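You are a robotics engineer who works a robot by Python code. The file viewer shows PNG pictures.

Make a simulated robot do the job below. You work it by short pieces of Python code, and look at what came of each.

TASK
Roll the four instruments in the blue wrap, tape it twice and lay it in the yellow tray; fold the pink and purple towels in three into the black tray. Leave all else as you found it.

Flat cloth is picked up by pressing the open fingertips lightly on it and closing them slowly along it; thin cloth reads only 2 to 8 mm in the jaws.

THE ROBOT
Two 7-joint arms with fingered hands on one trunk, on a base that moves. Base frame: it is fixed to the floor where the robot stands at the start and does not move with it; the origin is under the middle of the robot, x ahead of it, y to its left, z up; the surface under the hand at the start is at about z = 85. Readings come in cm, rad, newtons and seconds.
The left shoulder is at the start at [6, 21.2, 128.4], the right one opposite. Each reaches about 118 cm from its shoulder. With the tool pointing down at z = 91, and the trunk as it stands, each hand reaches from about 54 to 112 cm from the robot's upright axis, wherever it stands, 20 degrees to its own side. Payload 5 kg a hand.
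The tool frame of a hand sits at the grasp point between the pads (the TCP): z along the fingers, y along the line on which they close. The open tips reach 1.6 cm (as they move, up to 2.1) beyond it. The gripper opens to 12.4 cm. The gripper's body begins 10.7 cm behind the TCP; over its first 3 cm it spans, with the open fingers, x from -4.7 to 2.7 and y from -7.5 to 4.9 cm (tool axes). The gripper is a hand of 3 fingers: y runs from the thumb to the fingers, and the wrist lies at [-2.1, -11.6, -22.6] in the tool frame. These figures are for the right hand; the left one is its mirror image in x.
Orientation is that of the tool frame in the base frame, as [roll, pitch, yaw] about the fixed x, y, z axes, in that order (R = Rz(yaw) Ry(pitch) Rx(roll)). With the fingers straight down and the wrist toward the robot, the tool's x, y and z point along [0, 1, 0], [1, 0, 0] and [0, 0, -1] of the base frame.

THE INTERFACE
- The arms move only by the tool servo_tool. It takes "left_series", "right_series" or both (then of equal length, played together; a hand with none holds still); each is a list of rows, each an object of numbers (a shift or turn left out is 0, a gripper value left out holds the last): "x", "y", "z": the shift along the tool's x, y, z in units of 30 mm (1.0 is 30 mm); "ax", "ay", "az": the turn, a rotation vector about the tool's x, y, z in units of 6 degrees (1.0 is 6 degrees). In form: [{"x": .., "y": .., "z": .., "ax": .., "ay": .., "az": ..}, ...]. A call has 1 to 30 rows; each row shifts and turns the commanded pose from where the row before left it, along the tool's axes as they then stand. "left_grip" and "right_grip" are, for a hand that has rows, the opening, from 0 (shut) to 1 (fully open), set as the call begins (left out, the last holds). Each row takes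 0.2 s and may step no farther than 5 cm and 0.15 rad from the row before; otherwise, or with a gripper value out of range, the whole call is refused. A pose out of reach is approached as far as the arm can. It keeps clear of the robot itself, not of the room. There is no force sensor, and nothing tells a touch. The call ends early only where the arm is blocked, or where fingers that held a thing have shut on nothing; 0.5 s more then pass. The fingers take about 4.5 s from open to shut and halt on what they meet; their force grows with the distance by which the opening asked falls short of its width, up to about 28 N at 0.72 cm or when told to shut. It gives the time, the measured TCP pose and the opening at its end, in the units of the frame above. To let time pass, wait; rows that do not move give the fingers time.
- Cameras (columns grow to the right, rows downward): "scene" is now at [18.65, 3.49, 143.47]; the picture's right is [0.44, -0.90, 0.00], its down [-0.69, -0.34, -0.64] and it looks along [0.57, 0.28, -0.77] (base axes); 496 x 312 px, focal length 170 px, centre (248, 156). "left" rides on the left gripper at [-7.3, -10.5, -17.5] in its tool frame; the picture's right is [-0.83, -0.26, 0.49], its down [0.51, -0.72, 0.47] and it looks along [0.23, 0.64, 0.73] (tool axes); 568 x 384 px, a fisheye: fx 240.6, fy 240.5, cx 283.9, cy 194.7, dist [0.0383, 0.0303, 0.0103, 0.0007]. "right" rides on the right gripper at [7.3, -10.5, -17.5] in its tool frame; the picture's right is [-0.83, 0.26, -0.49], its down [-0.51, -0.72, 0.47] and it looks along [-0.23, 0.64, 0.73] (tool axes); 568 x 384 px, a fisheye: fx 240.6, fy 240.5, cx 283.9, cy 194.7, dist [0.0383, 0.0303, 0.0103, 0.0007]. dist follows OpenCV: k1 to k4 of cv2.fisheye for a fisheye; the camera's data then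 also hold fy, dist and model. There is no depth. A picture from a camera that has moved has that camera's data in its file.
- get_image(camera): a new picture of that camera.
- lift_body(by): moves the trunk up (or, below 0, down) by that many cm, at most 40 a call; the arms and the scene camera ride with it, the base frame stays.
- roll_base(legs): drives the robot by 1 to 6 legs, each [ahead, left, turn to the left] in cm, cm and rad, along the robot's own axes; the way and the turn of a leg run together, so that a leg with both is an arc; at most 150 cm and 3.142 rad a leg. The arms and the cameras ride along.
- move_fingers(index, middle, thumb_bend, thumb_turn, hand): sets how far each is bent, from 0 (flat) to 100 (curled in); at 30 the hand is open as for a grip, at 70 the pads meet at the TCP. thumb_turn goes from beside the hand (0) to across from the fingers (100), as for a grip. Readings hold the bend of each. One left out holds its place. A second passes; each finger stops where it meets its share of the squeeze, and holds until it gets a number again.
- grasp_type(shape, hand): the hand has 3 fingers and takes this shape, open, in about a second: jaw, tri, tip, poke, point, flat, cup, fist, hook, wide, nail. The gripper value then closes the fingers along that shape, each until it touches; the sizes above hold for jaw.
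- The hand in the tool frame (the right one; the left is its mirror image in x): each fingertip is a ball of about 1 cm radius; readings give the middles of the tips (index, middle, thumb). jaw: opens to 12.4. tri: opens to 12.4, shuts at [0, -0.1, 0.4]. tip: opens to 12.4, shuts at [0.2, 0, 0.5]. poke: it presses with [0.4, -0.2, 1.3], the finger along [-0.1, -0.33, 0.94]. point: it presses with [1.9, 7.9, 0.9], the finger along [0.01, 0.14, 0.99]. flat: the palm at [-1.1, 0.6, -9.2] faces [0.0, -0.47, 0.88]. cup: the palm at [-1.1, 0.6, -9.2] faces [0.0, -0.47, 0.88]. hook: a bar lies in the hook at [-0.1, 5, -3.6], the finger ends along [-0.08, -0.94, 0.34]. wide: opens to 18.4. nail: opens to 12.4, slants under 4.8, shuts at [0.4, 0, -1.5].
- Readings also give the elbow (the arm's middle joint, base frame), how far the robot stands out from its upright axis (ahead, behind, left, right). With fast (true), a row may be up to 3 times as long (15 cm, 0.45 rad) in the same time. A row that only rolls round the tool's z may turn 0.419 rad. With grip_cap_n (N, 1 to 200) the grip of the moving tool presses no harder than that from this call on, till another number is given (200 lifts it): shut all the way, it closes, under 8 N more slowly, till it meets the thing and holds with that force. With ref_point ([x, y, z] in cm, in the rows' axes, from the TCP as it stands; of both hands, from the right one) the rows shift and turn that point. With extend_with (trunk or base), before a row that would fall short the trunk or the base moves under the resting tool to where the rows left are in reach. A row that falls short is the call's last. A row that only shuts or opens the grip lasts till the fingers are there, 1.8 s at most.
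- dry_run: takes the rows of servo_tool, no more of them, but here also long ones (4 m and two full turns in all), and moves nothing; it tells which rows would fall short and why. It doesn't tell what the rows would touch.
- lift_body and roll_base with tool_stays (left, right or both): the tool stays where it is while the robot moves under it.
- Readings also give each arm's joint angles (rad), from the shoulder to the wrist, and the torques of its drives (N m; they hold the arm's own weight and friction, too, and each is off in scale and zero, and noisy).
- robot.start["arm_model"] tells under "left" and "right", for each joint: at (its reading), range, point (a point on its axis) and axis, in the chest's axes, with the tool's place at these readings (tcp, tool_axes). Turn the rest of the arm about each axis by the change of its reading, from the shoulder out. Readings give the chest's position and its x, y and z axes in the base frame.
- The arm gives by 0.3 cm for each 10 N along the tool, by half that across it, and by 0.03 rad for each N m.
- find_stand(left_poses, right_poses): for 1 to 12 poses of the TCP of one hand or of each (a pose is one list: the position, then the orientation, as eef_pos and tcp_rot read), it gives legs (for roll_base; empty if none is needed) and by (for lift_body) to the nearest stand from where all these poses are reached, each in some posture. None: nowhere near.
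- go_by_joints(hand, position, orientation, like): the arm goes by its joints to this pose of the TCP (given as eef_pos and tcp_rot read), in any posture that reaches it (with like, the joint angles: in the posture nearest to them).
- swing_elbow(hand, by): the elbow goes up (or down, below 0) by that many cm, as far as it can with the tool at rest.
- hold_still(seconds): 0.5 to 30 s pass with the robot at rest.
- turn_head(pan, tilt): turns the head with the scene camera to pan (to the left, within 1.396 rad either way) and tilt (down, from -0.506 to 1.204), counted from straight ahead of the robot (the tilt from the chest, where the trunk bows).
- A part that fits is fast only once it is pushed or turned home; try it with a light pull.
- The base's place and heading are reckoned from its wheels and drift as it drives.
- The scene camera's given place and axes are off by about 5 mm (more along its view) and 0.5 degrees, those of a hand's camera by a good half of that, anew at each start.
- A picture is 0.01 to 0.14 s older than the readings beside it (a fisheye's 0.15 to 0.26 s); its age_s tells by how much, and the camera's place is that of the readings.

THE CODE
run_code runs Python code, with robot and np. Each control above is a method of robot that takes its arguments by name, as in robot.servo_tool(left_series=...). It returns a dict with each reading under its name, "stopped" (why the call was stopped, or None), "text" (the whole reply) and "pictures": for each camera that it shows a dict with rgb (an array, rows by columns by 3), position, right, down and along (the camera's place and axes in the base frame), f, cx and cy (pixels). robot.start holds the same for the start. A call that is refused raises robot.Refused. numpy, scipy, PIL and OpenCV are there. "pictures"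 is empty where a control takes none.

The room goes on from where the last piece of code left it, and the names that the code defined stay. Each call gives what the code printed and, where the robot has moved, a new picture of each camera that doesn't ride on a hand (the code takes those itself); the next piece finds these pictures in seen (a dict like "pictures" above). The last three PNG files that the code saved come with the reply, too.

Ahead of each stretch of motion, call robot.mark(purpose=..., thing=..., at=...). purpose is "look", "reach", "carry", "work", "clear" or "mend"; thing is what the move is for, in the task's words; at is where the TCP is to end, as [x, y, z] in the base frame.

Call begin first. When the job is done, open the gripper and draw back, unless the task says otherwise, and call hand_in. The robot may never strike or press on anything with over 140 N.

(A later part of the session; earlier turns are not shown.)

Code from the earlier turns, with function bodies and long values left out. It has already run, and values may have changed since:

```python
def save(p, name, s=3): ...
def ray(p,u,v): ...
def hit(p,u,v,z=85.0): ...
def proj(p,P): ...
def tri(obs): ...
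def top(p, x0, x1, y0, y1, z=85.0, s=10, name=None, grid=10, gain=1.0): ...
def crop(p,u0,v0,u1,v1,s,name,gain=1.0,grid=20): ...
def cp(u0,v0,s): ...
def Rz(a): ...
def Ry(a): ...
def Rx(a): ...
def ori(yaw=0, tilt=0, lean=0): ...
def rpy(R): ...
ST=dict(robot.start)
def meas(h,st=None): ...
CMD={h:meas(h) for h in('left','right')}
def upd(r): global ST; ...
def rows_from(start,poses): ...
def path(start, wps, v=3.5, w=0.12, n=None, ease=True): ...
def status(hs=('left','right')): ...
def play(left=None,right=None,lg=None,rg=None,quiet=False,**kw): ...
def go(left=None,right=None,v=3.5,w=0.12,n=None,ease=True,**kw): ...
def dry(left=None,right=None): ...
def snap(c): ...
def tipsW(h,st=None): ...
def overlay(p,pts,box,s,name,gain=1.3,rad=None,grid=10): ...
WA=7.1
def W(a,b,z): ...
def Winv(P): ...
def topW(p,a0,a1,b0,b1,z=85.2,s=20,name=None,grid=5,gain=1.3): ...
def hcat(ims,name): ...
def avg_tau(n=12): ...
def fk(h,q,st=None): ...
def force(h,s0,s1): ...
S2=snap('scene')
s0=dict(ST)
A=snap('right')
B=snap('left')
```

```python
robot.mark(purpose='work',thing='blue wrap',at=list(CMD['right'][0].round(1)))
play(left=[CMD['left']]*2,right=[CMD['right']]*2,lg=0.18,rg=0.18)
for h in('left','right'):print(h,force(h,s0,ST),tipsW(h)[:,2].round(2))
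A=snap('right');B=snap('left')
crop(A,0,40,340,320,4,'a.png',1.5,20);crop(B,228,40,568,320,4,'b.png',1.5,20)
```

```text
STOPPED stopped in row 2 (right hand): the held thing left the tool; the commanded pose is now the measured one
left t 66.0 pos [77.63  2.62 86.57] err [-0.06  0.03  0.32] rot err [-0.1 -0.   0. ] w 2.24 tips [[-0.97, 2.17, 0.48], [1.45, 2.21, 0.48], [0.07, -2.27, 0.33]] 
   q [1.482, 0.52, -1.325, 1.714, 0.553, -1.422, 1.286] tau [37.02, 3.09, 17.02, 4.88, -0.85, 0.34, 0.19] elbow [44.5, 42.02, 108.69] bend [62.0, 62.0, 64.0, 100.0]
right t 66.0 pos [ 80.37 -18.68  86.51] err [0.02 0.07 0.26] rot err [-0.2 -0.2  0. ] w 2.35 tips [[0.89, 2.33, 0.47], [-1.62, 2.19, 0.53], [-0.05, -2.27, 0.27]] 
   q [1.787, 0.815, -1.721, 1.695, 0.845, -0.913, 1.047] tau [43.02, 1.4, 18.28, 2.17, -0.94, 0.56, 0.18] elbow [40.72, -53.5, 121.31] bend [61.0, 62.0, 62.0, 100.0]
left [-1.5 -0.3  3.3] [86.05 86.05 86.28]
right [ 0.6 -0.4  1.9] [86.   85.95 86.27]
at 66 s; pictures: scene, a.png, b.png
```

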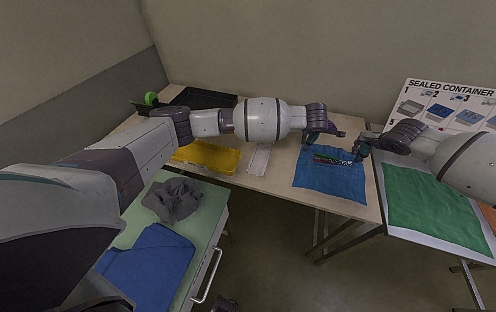

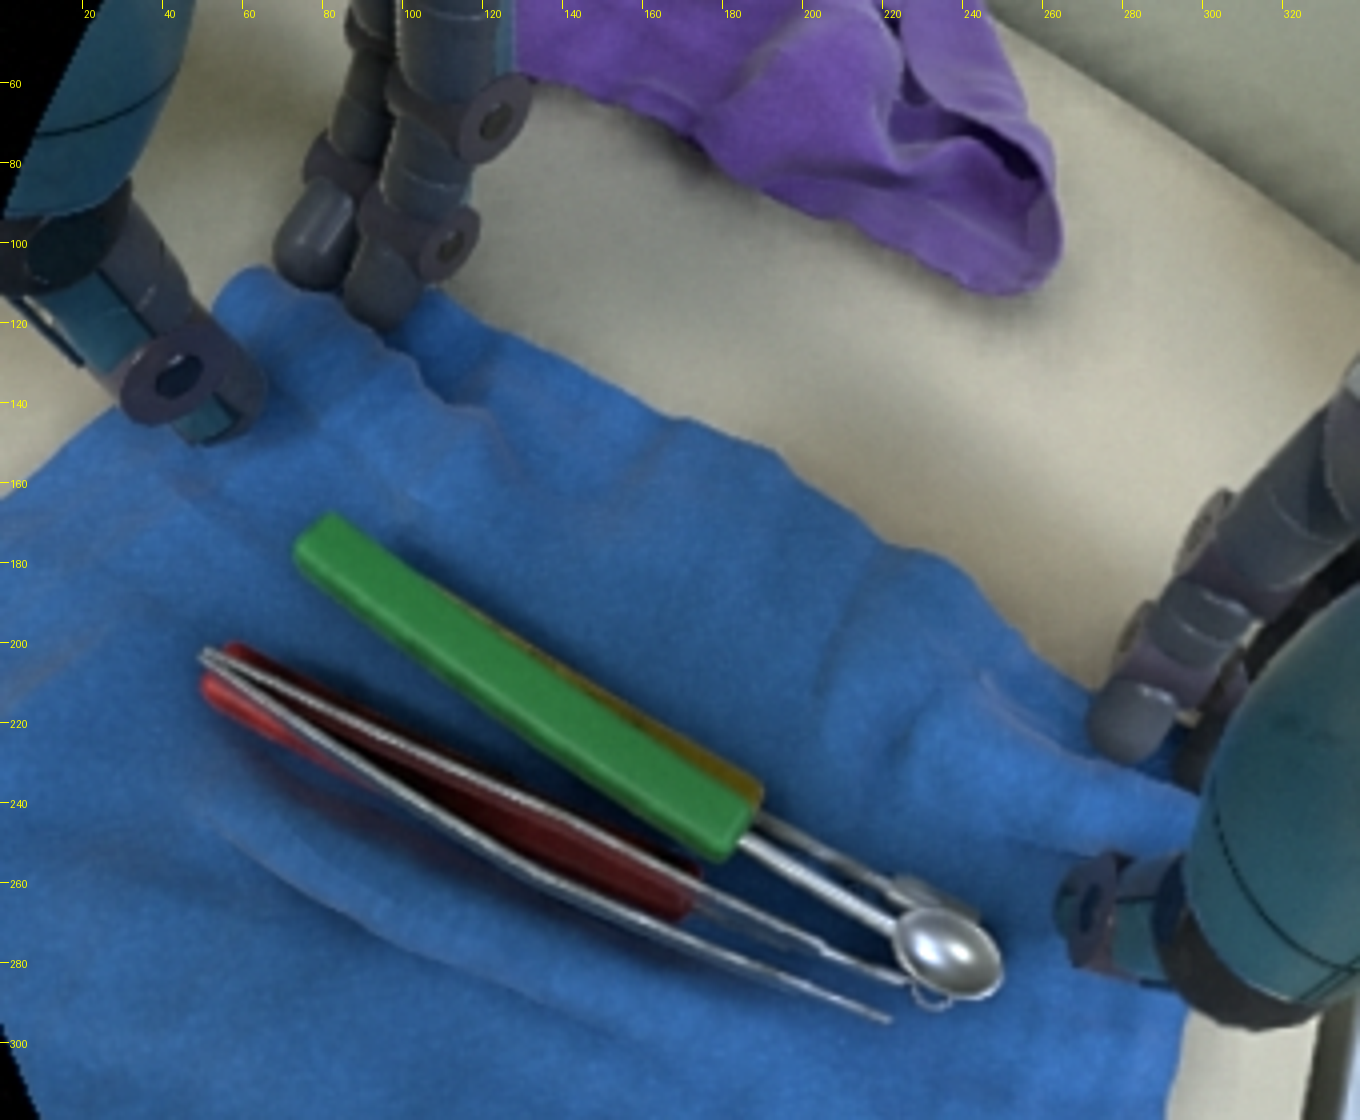

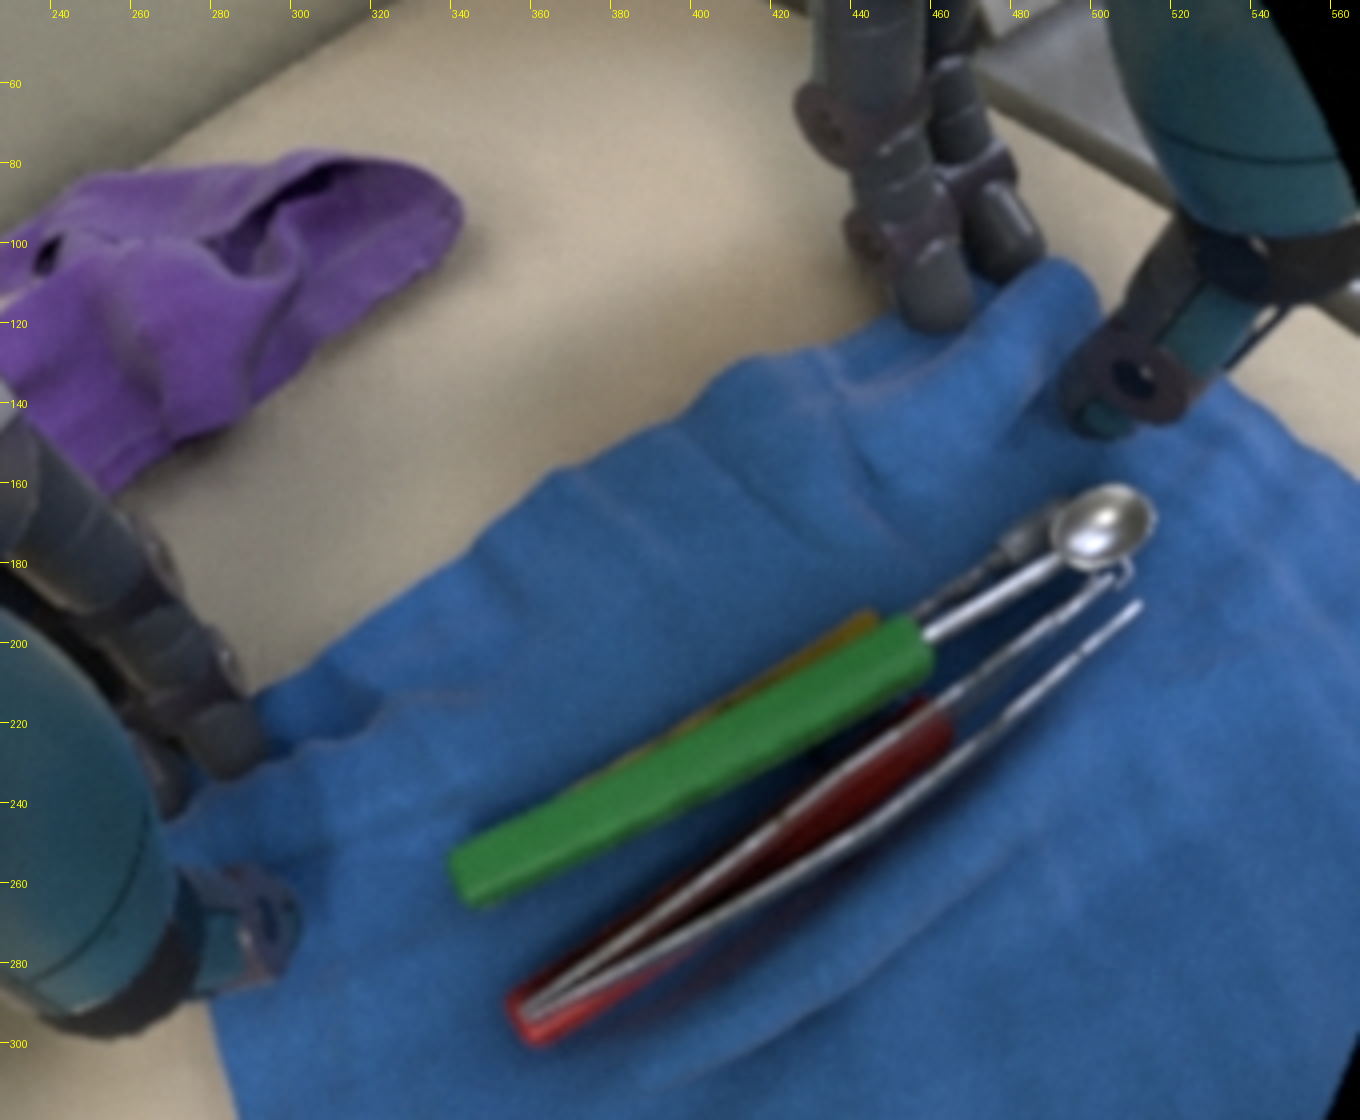

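```python
pl=(W(11.05,10.3,86.42),ori(WA,-1));pr=(W(11.05,-11.2,86.38),ori(WA,-1))
play(left=[pl]*7,right=[pr]*7,lg=0,rg=0,grip_cap_n=14)
A=snap('right');B=snap('left')
crop(A,0,40,340,320,4,'a.png',1.5,20);crop(B,228,40,568,320,4,'b.png',1.5,20)
```

```text
left t 67.9 pos [77.74  2.59 86.55] err [0.05 0.   0.13] rot err [-0.1  0.1  0. ] w 0.0 tips [[-0.9, 0.63, 0.53], [1.49, 0.41, 0.45], [0.01, -0.75, 0.44]] 
   q [1.482, 0.518, -1.325, 1.709, 0.553, -1.422, 1.285] tau [35.58, 2.73, 13.51, 4.64, -0.5, 0.16, 0.19] elbow [44.59, 41.9, 108.7] bend [70.0, 71.0, 70.0, 100.0]
right t 67.9 pos [ 80.31 -18.76  86.46] err [-0.04 -0.01  0.08] rot err [-0.2 -0.1  0. ] w 0.0 tips [[0.86, 0.51, 0.46], [-1.49, 0.21, 0.55], [0.08, -1.09, 0.36]] 
   q [1.787, 0.815, -1.721, 1.695, 0.848, -0.913, 1.044] tau [42.02, 2.06, 17.94, 0.85, -0.52, 0.48, 0.18] elbow [40.69, -53.6, 121.3] bend [70.0, 71.0, 70.0, 100.0]
at 68 s; pictures: scene, a.png, b.png
```

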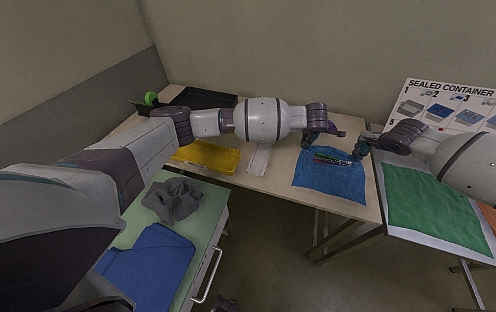

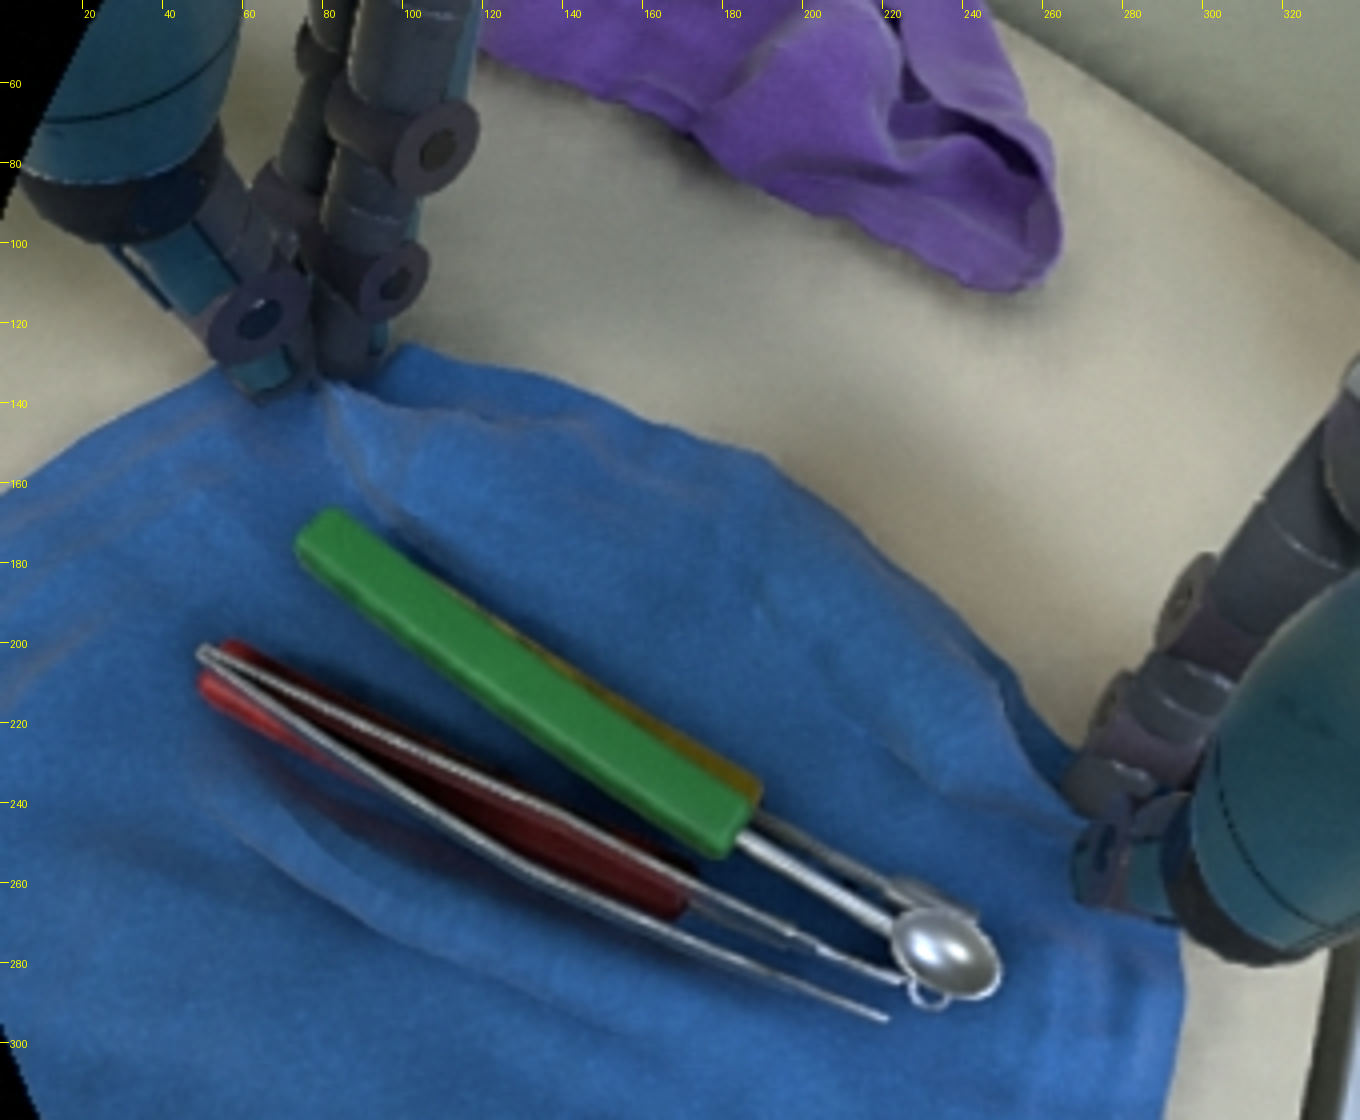

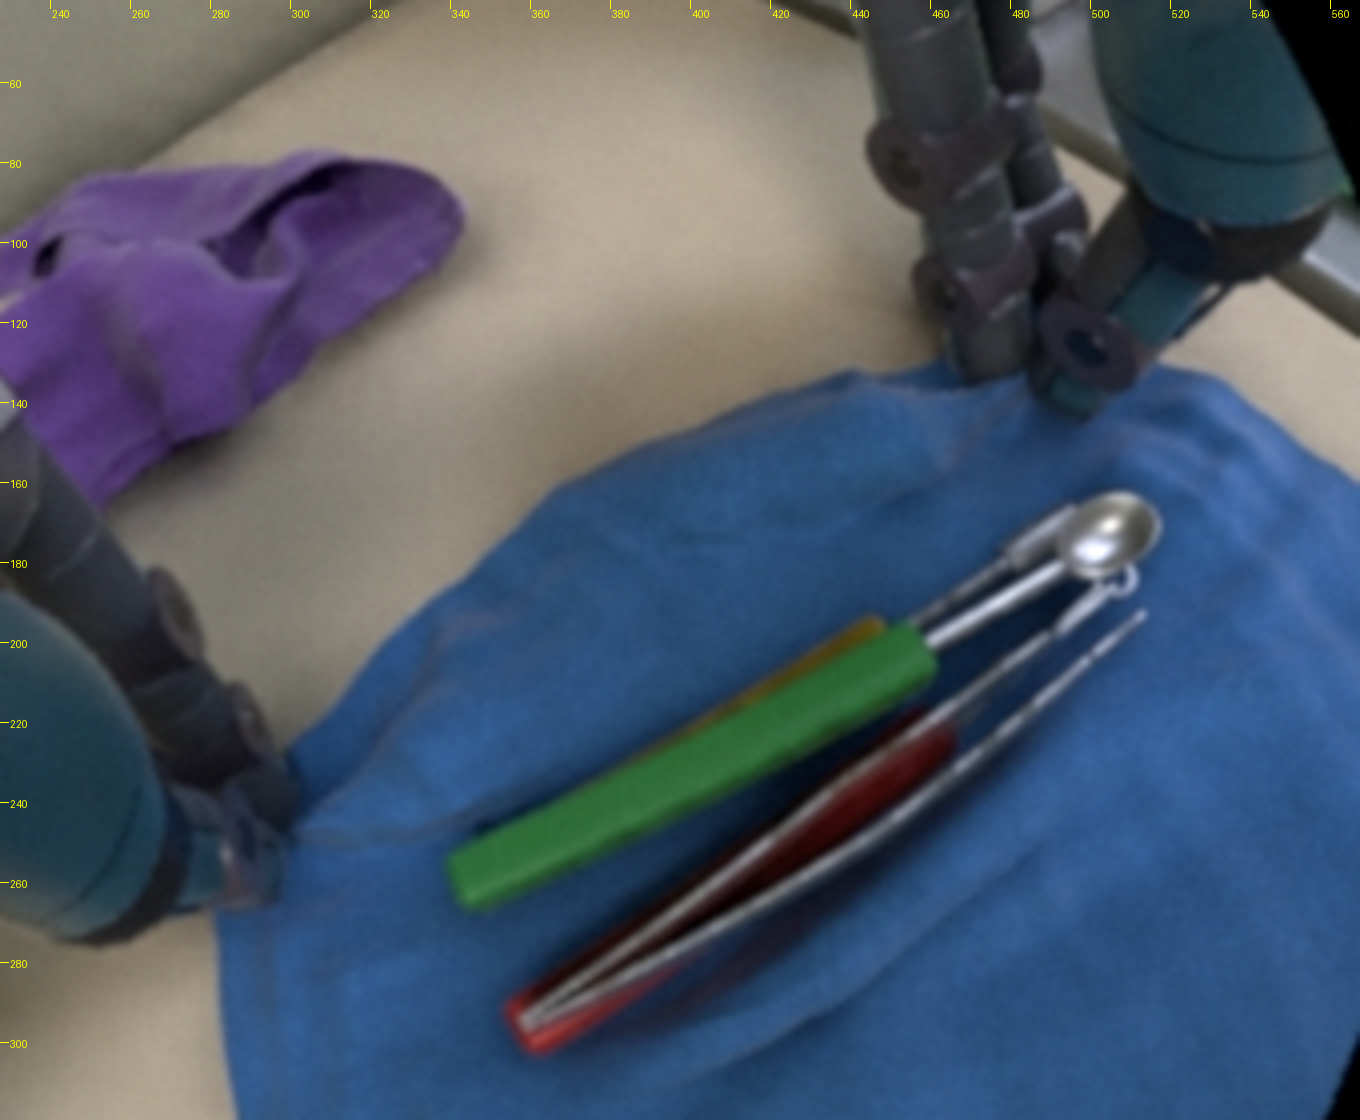

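```python
robot.mark(purpose='work',thing='blue wrap',at=list(W(7.5,-11.5,89.8).round(1)))
go(left=[(W(10.5,10.4,88.2),ori(WA,3)),(W(7.5,10.7,89.8),ori(WA,15))],right=[(W(10.5,-11.3,88.2),ori(WA,3)),(W(7.5,-11.6,89.8),ori(WA,15))],v=1.2)
A=snap('right');B=snap('left')
crop(A,0,60,340,360,4,'a.png',1.5,20);crop(B,228,60,568,360,4,'b.png',1.5,20)
```

```text
left t 70.0 pos [74.19  2.54 89.62] err [ 0.07 -0.   -0.18] rot err [ 0.1  0.1 -0.1] w 0.0 tips [[-0.9, 0.63, 0.53], [1.49, 0.41, 0.45], [0.01, -0.75, 0.44]] 
   q [1.447, 0.579, -1.391, 1.943, 0.225, -1.494, 1.45] tau [37.49, 2.04, 17.72, 6.53, -1.34, -0.08, 0.0] elbow [42.59, 44.39, 108.01] bend [70.0, 71.0, 70.0, 100.0]
right t 70.0 pos [ 76.86 -19.59  89.7 ] err [-0.02 -0.01 -0.1 ] rot err [ 0.3  0.2 -0. ] w 0.0 tips [[0.83, 0.38, 0.46], [-1.49, 0.21, 0.55], [0.08, -1.09, 0.36]] 
   q [1.695, 0.963, -1.663, 1.943, 0.398, -0.895, 1.328] tau [37.63, 3.71, 19.73, 3.2, -1.45, 0.35, 0.24] elbow [34.99, -58.4, 119.79] bend [70.0, 71.0, 70.0, 100.0]
at 71 s; pictures: scene, a.png, b.png
```

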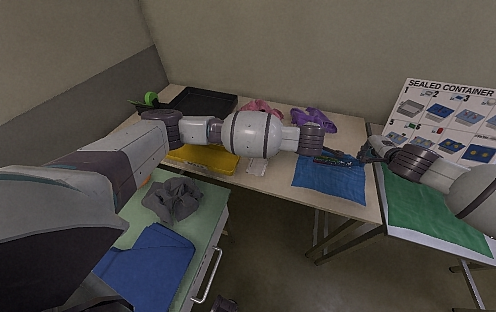

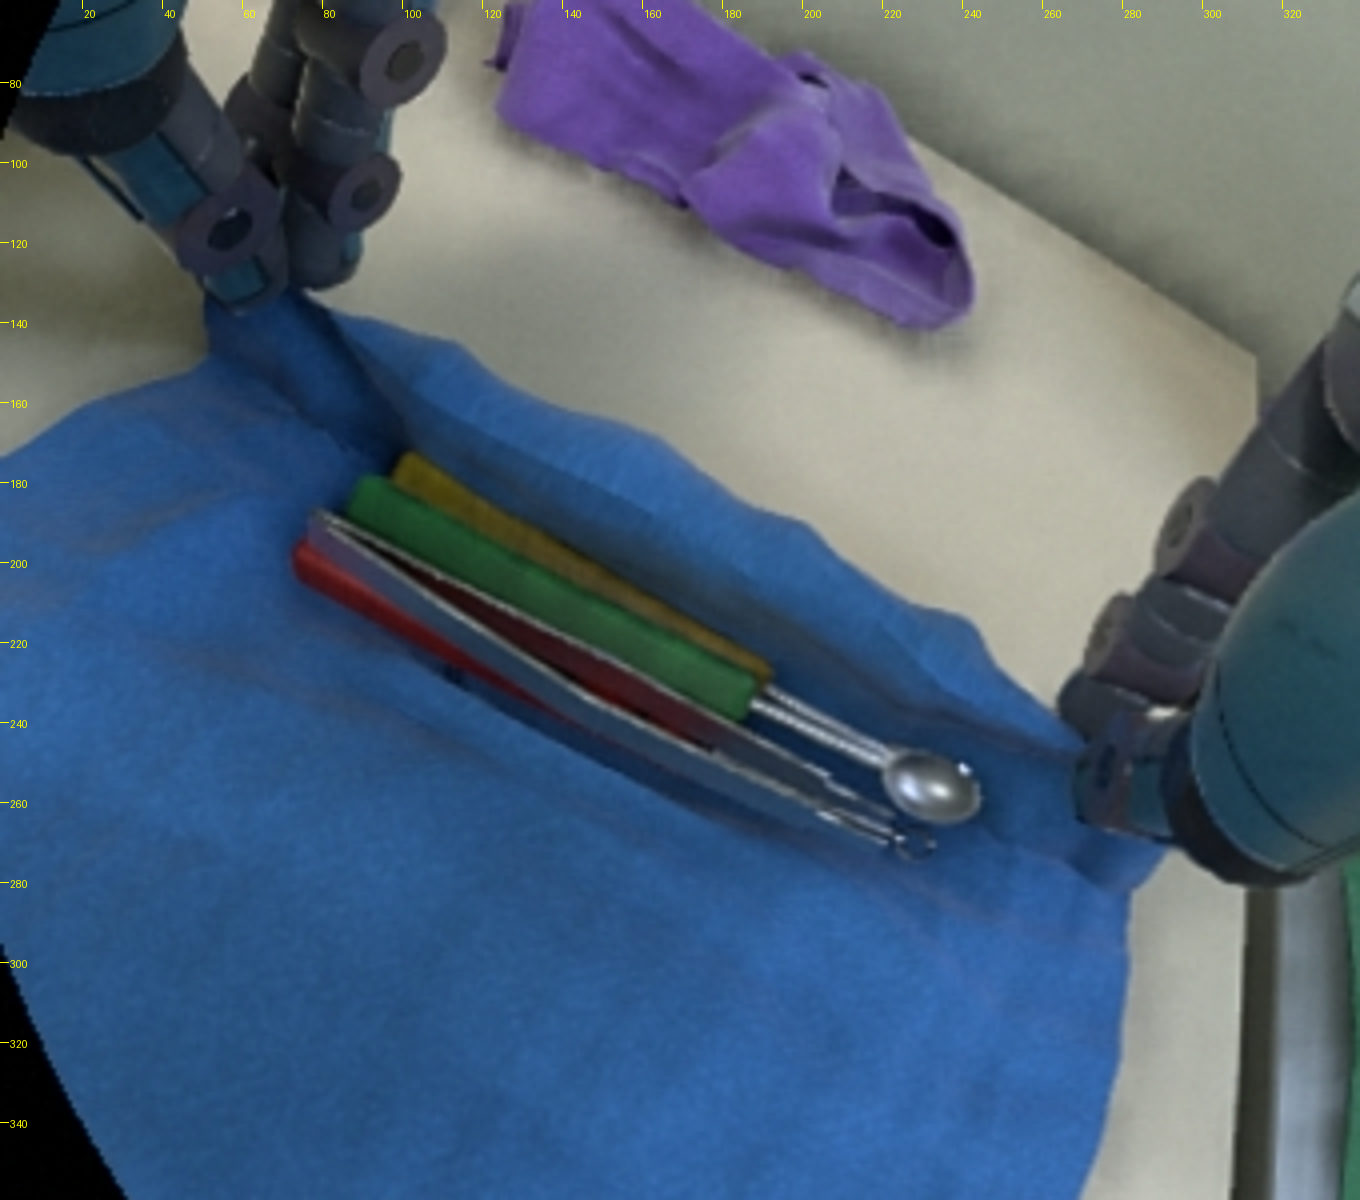

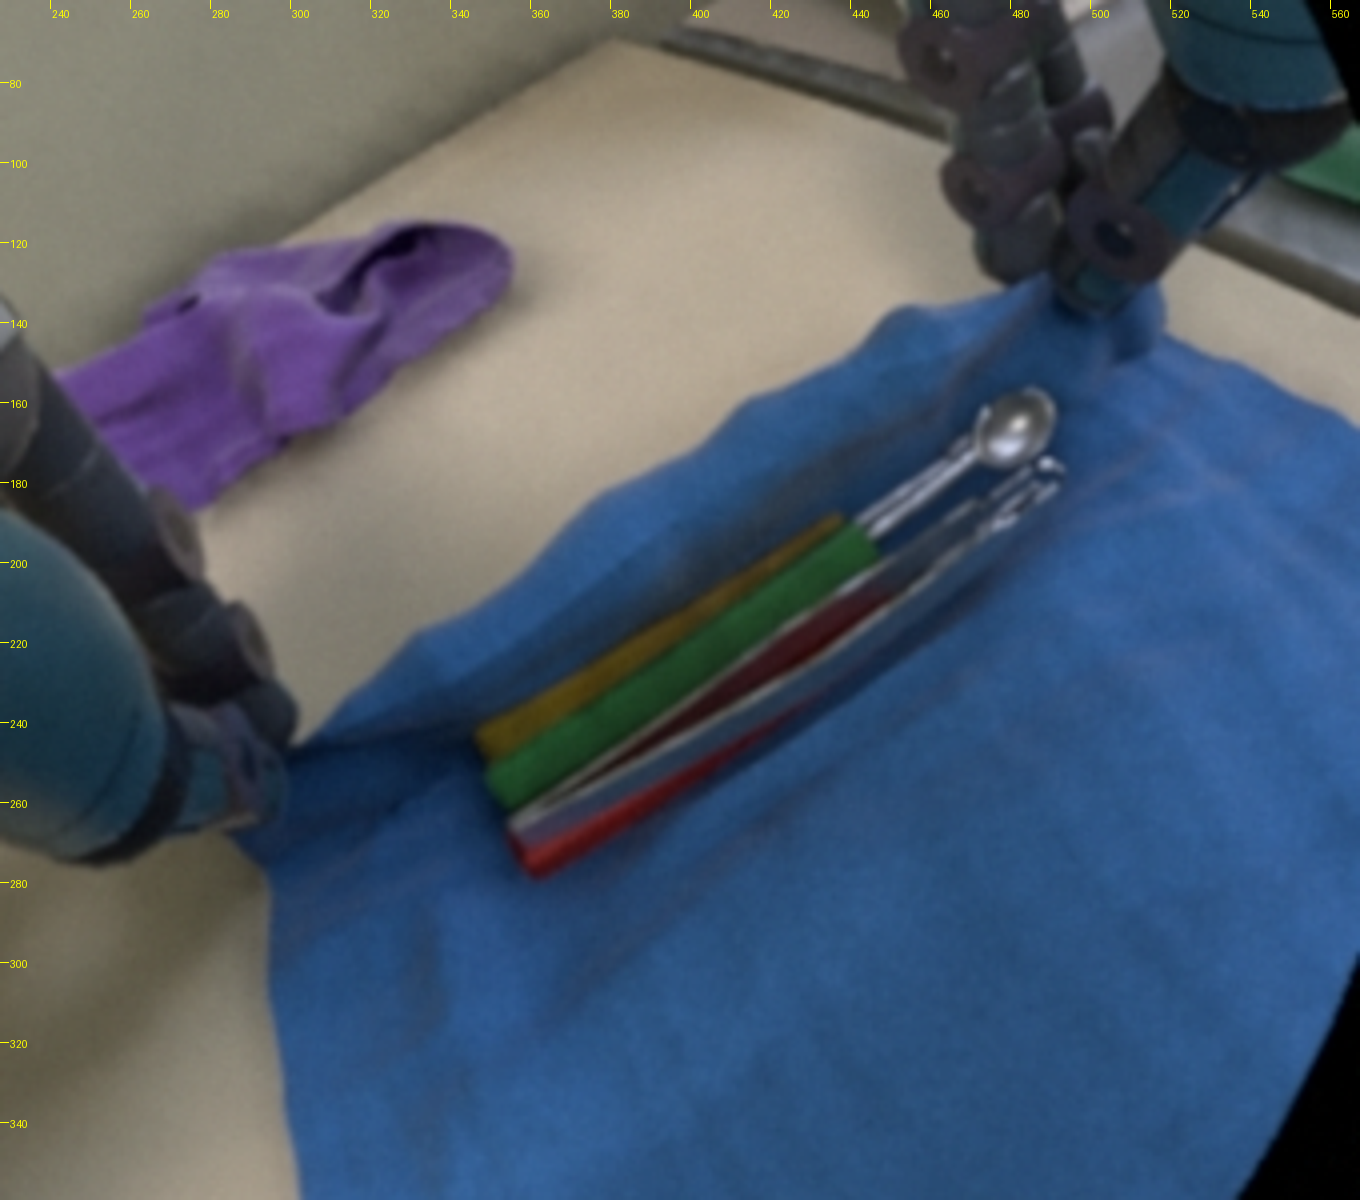

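```python
robot.mark(purpose='work',thing='blue wrap',at=list(W(2.5,-12,89.8).round(1)))
go(left=[(W(5,11.0,90.2),ori(WA,18)),(W(2.5,11.1,89.8),ori(WA,18))],right=[(W(5,-11.9,90.2),ori(WA,18)),(W(2.5,-12.0,89.8),ori(WA,18))],v=1.2)
A=snap('right');B=snap('left')
crop(A,0,60,340,360,4,'a.png',1.5,20);crop(B,228,60,568,360,4,'b.png',1.5,20)
```

```text
left t 72.7 pos [69.16  2.2  89.58] err [ 0.05 -0.12 -0.22] rot err [ 0.  -0.1 -0.2] w 0.0 tips [[-0.83, 0.47, 0.55], [1.49, 0.41, 0.45], [0.01, -0.75, 0.44]] 
   q [1.408, 0.604, -1.426, 2.072, 0.117, -1.578, 1.51] tau [32.54, 5.91, 15.54, 5.18, -1.41, -1.12, 0.02] elbow [41.3, 45.38, 106.69] bend [70.0, 71.0, 70.0, 100.0]
right t 72.7 pos [ 71.92 -20.52  89.77] err [-0.04  0.08 -0.03] rot err [ 0.4 -0.1  0. ] w 0.0 tips [[0.83, 0.38, 0.46], [-1.49, 0.21, 0.55], [0.08, -1.09, 0.36]] 
   q [1.641, 1.052, -1.662, 2.084, 0.244, -0.929, 1.424] tau [32.82, 6.31, 19.07, 1.48, -2.12, -0.37, 0.08] elbow [31.28, -60.9, 119.3] bend [70.0, 71.0, 70.0, 100.0]
at 73 s; pictures: scene, a.png, b.png
```

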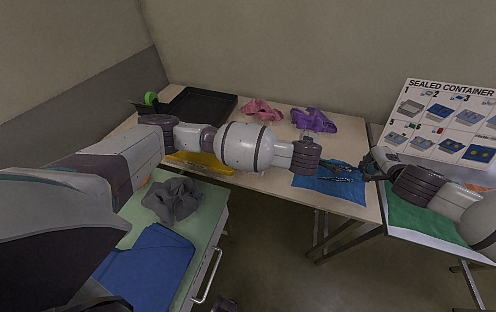

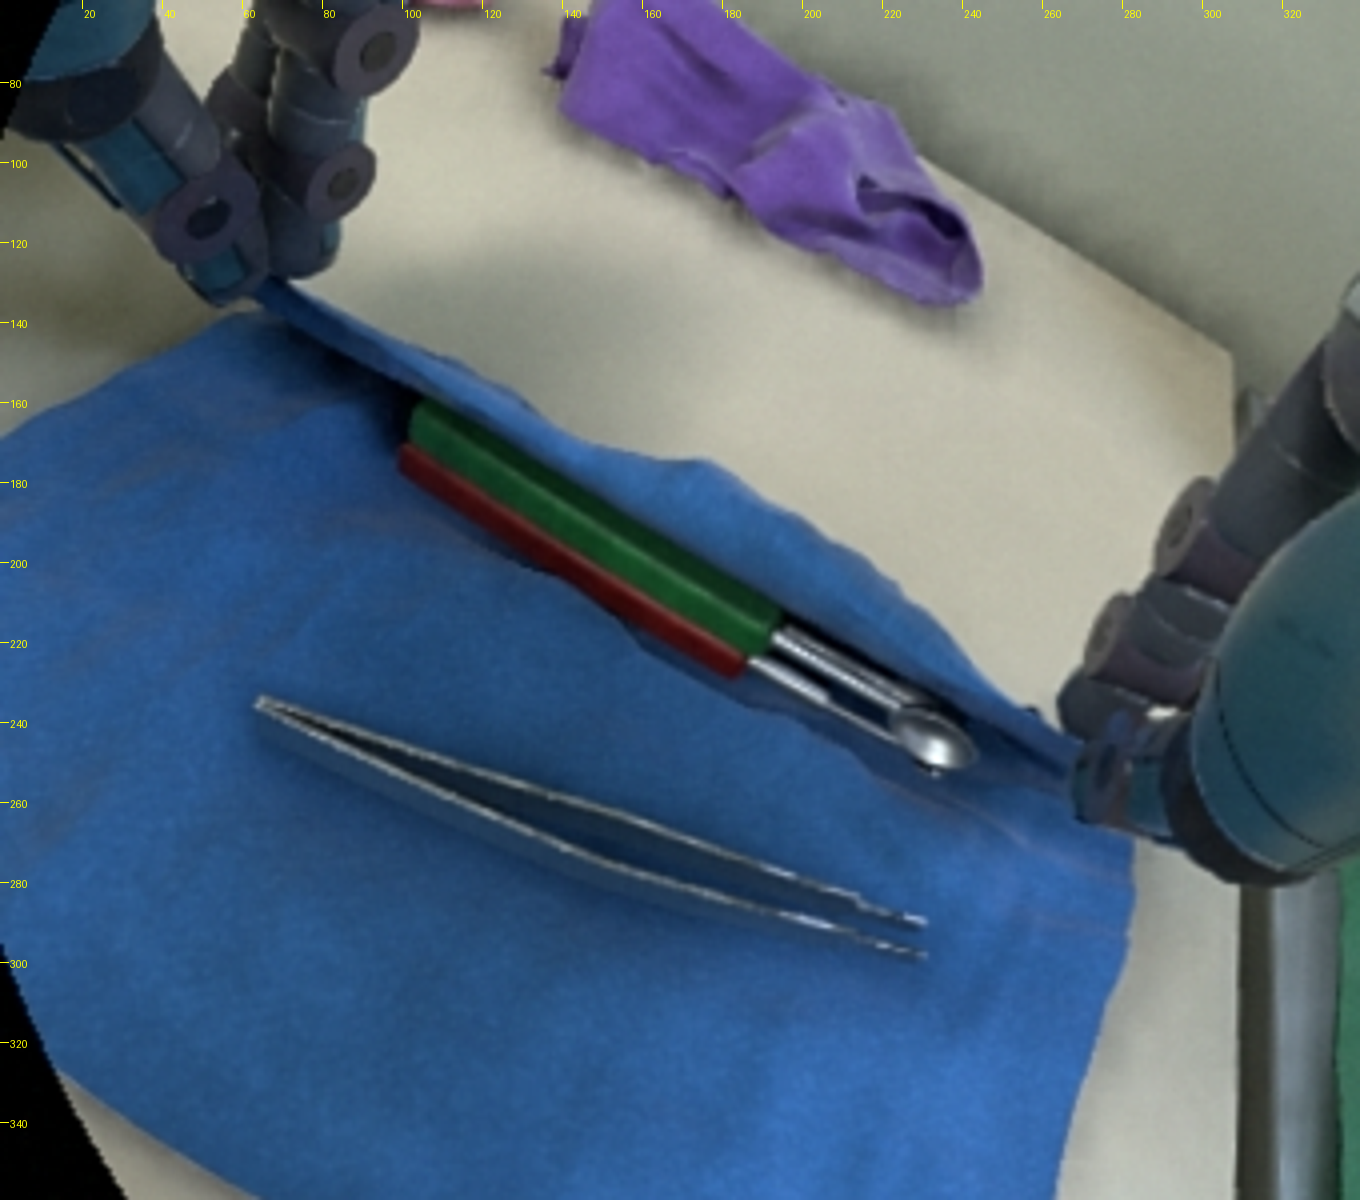

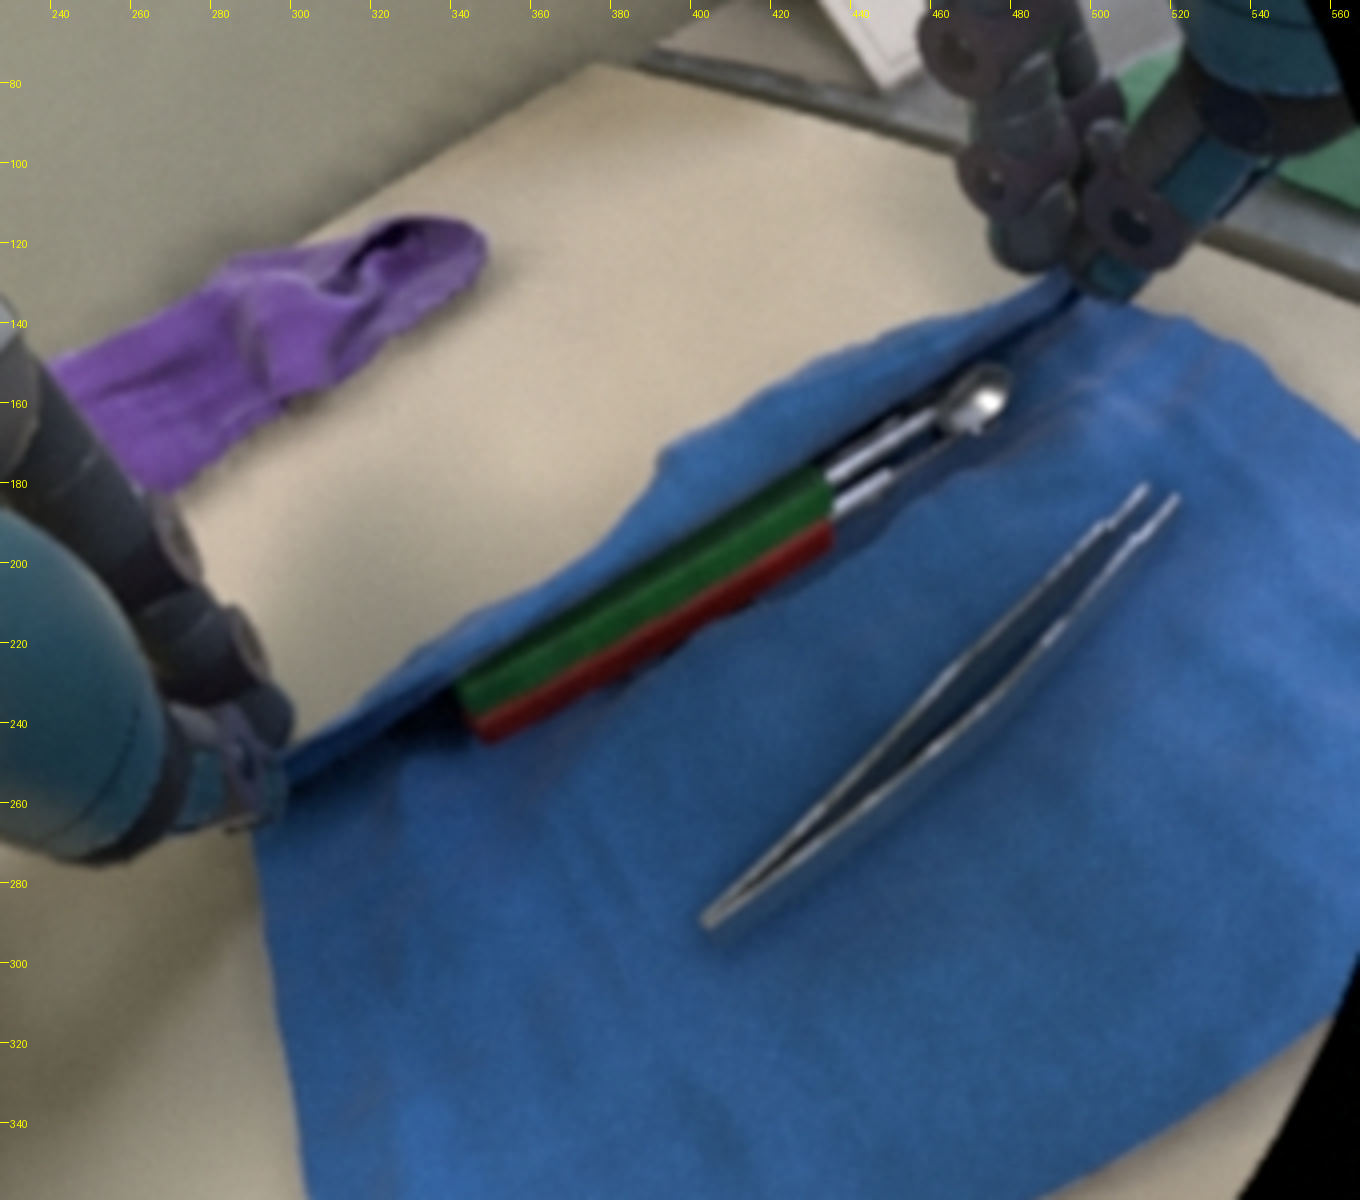

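```python
hcat([topW(A,-18,12,-18,18,z=85.6),topW(B,-18,12,-18,18,z=85.6)],'b.png')
S2=snap('scene');topW(S2,-20,15,-18,18,name='a.png')
for nm,(u,v) in {'green butt':(104,165),'red butt':(101,174),'twz butt':(65,236),'twz tip':(231,294)}.items():
    print(nm,[Winv(hit(A,u,v,z)).round(1) for z in(85.6,86.5,87.4)])
```

```text
green butt [array([ 3.5,  7.1, 85.6]), array([ 2.7,  6.5, 86.5]), array([ 1.8,  5.9, 87.4])]
red butt [array([ 2.3,  6.4, 85.6]), array([ 1.5,  5.9, 86.5]), array([ 0.7,  5.3, 87.4])]
twz butt [array([-4.9,  4.1, 85.6]), array([-5.3,  3.7, 86.5]), array([-5.7,  3.2, 87.4])]
twz tip [array([-2.1, -9.5, 85.6]), array([-2.6, -9.3, 86.5]), array([-3.2, -9. , 87.4])]
at 73 s; pictures: b.png, a.png
```

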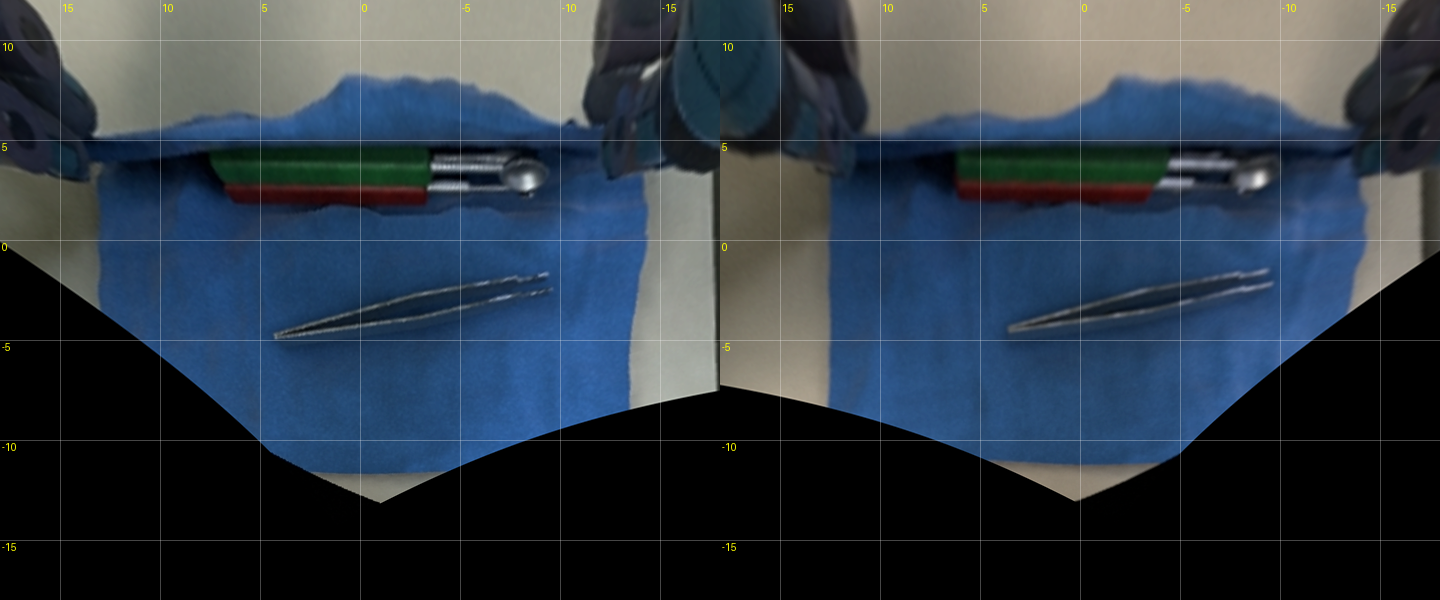

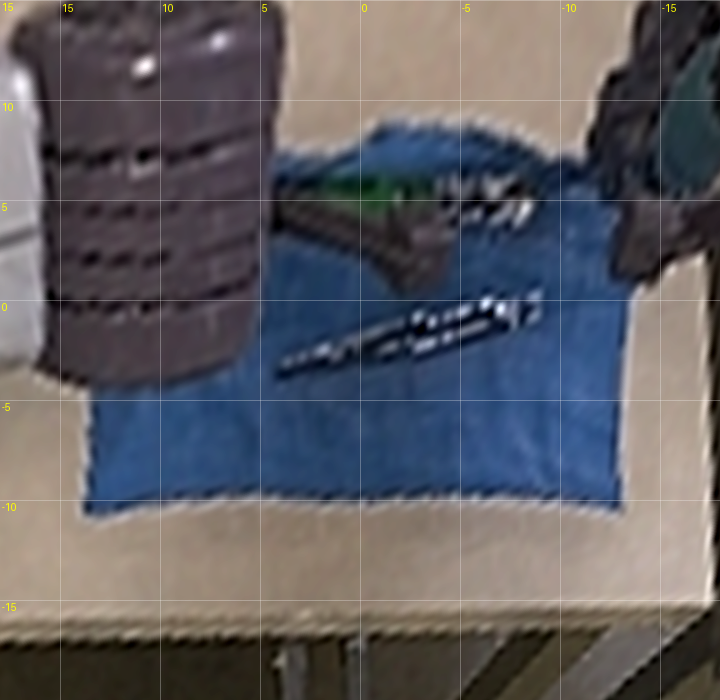

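```python
robot.mark(purpose='work',thing='blue wrap',at=list(W(1.0,-11.8,87.6).round(1)))
go(left=[(W(1.6,11.0,88.7),ori(WA,21)),(W(1.0,10.8,87.6),ori(WA,23))],right=[(W(1.6,-11.9,88.7),ori(WA,21)),(W(1.0,-11.8,87.6),ori(WA,23))],v=1.0)
A=snap('right');B=snap('left')
crop(A,0,60,340,360,4,'a.png',1.5,20);crop(B,228,60,568,360,4,'b.png',1.5,20)
```

```text
left t 74.1 pos [67.6   1.84 87.48] err [-0.06 -0.   -0.12] rot err [ 0.2  0.  -0. ] w 0.0 tips [[-0.83, 0.47, 0.55], [1.49, 0.41, 0.45], [0.01, -0.75, 0.44]] 
   q [1.368, 0.597, -1.491, 2.087, -0.038, -1.595, 1.567] tau [32.23, 5.03, 15.34, 6.38, -1.47, -0.75, 0.19] elbow [40.41, 45.1, 105.1] bend [70.0, 71.0, 70.0, 100.0]
right t 74.1 pos [ 70.42 -20.58  87.56] err [-0.03  0.01 -0.04] rot err [0.3 0.3 0.1] w 0.0 tips [[0.83, 0.38, 0.46], [-1.49, 0.21, 0.55], [0.08, -1.09, 0.36]] 
   q [1.539, 1.068, -1.648, 2.107, 0.033, -0.923, 1.531] tau [31.83, 7.57, 17.92, 5.51, -2.12, -0.12, 0.14] elbow [29.6, -61.42, 117.19] bend [70.0, 71.0, 70.0, 100.0]
at 74 s; pictures: scene, a.png, b.png
```

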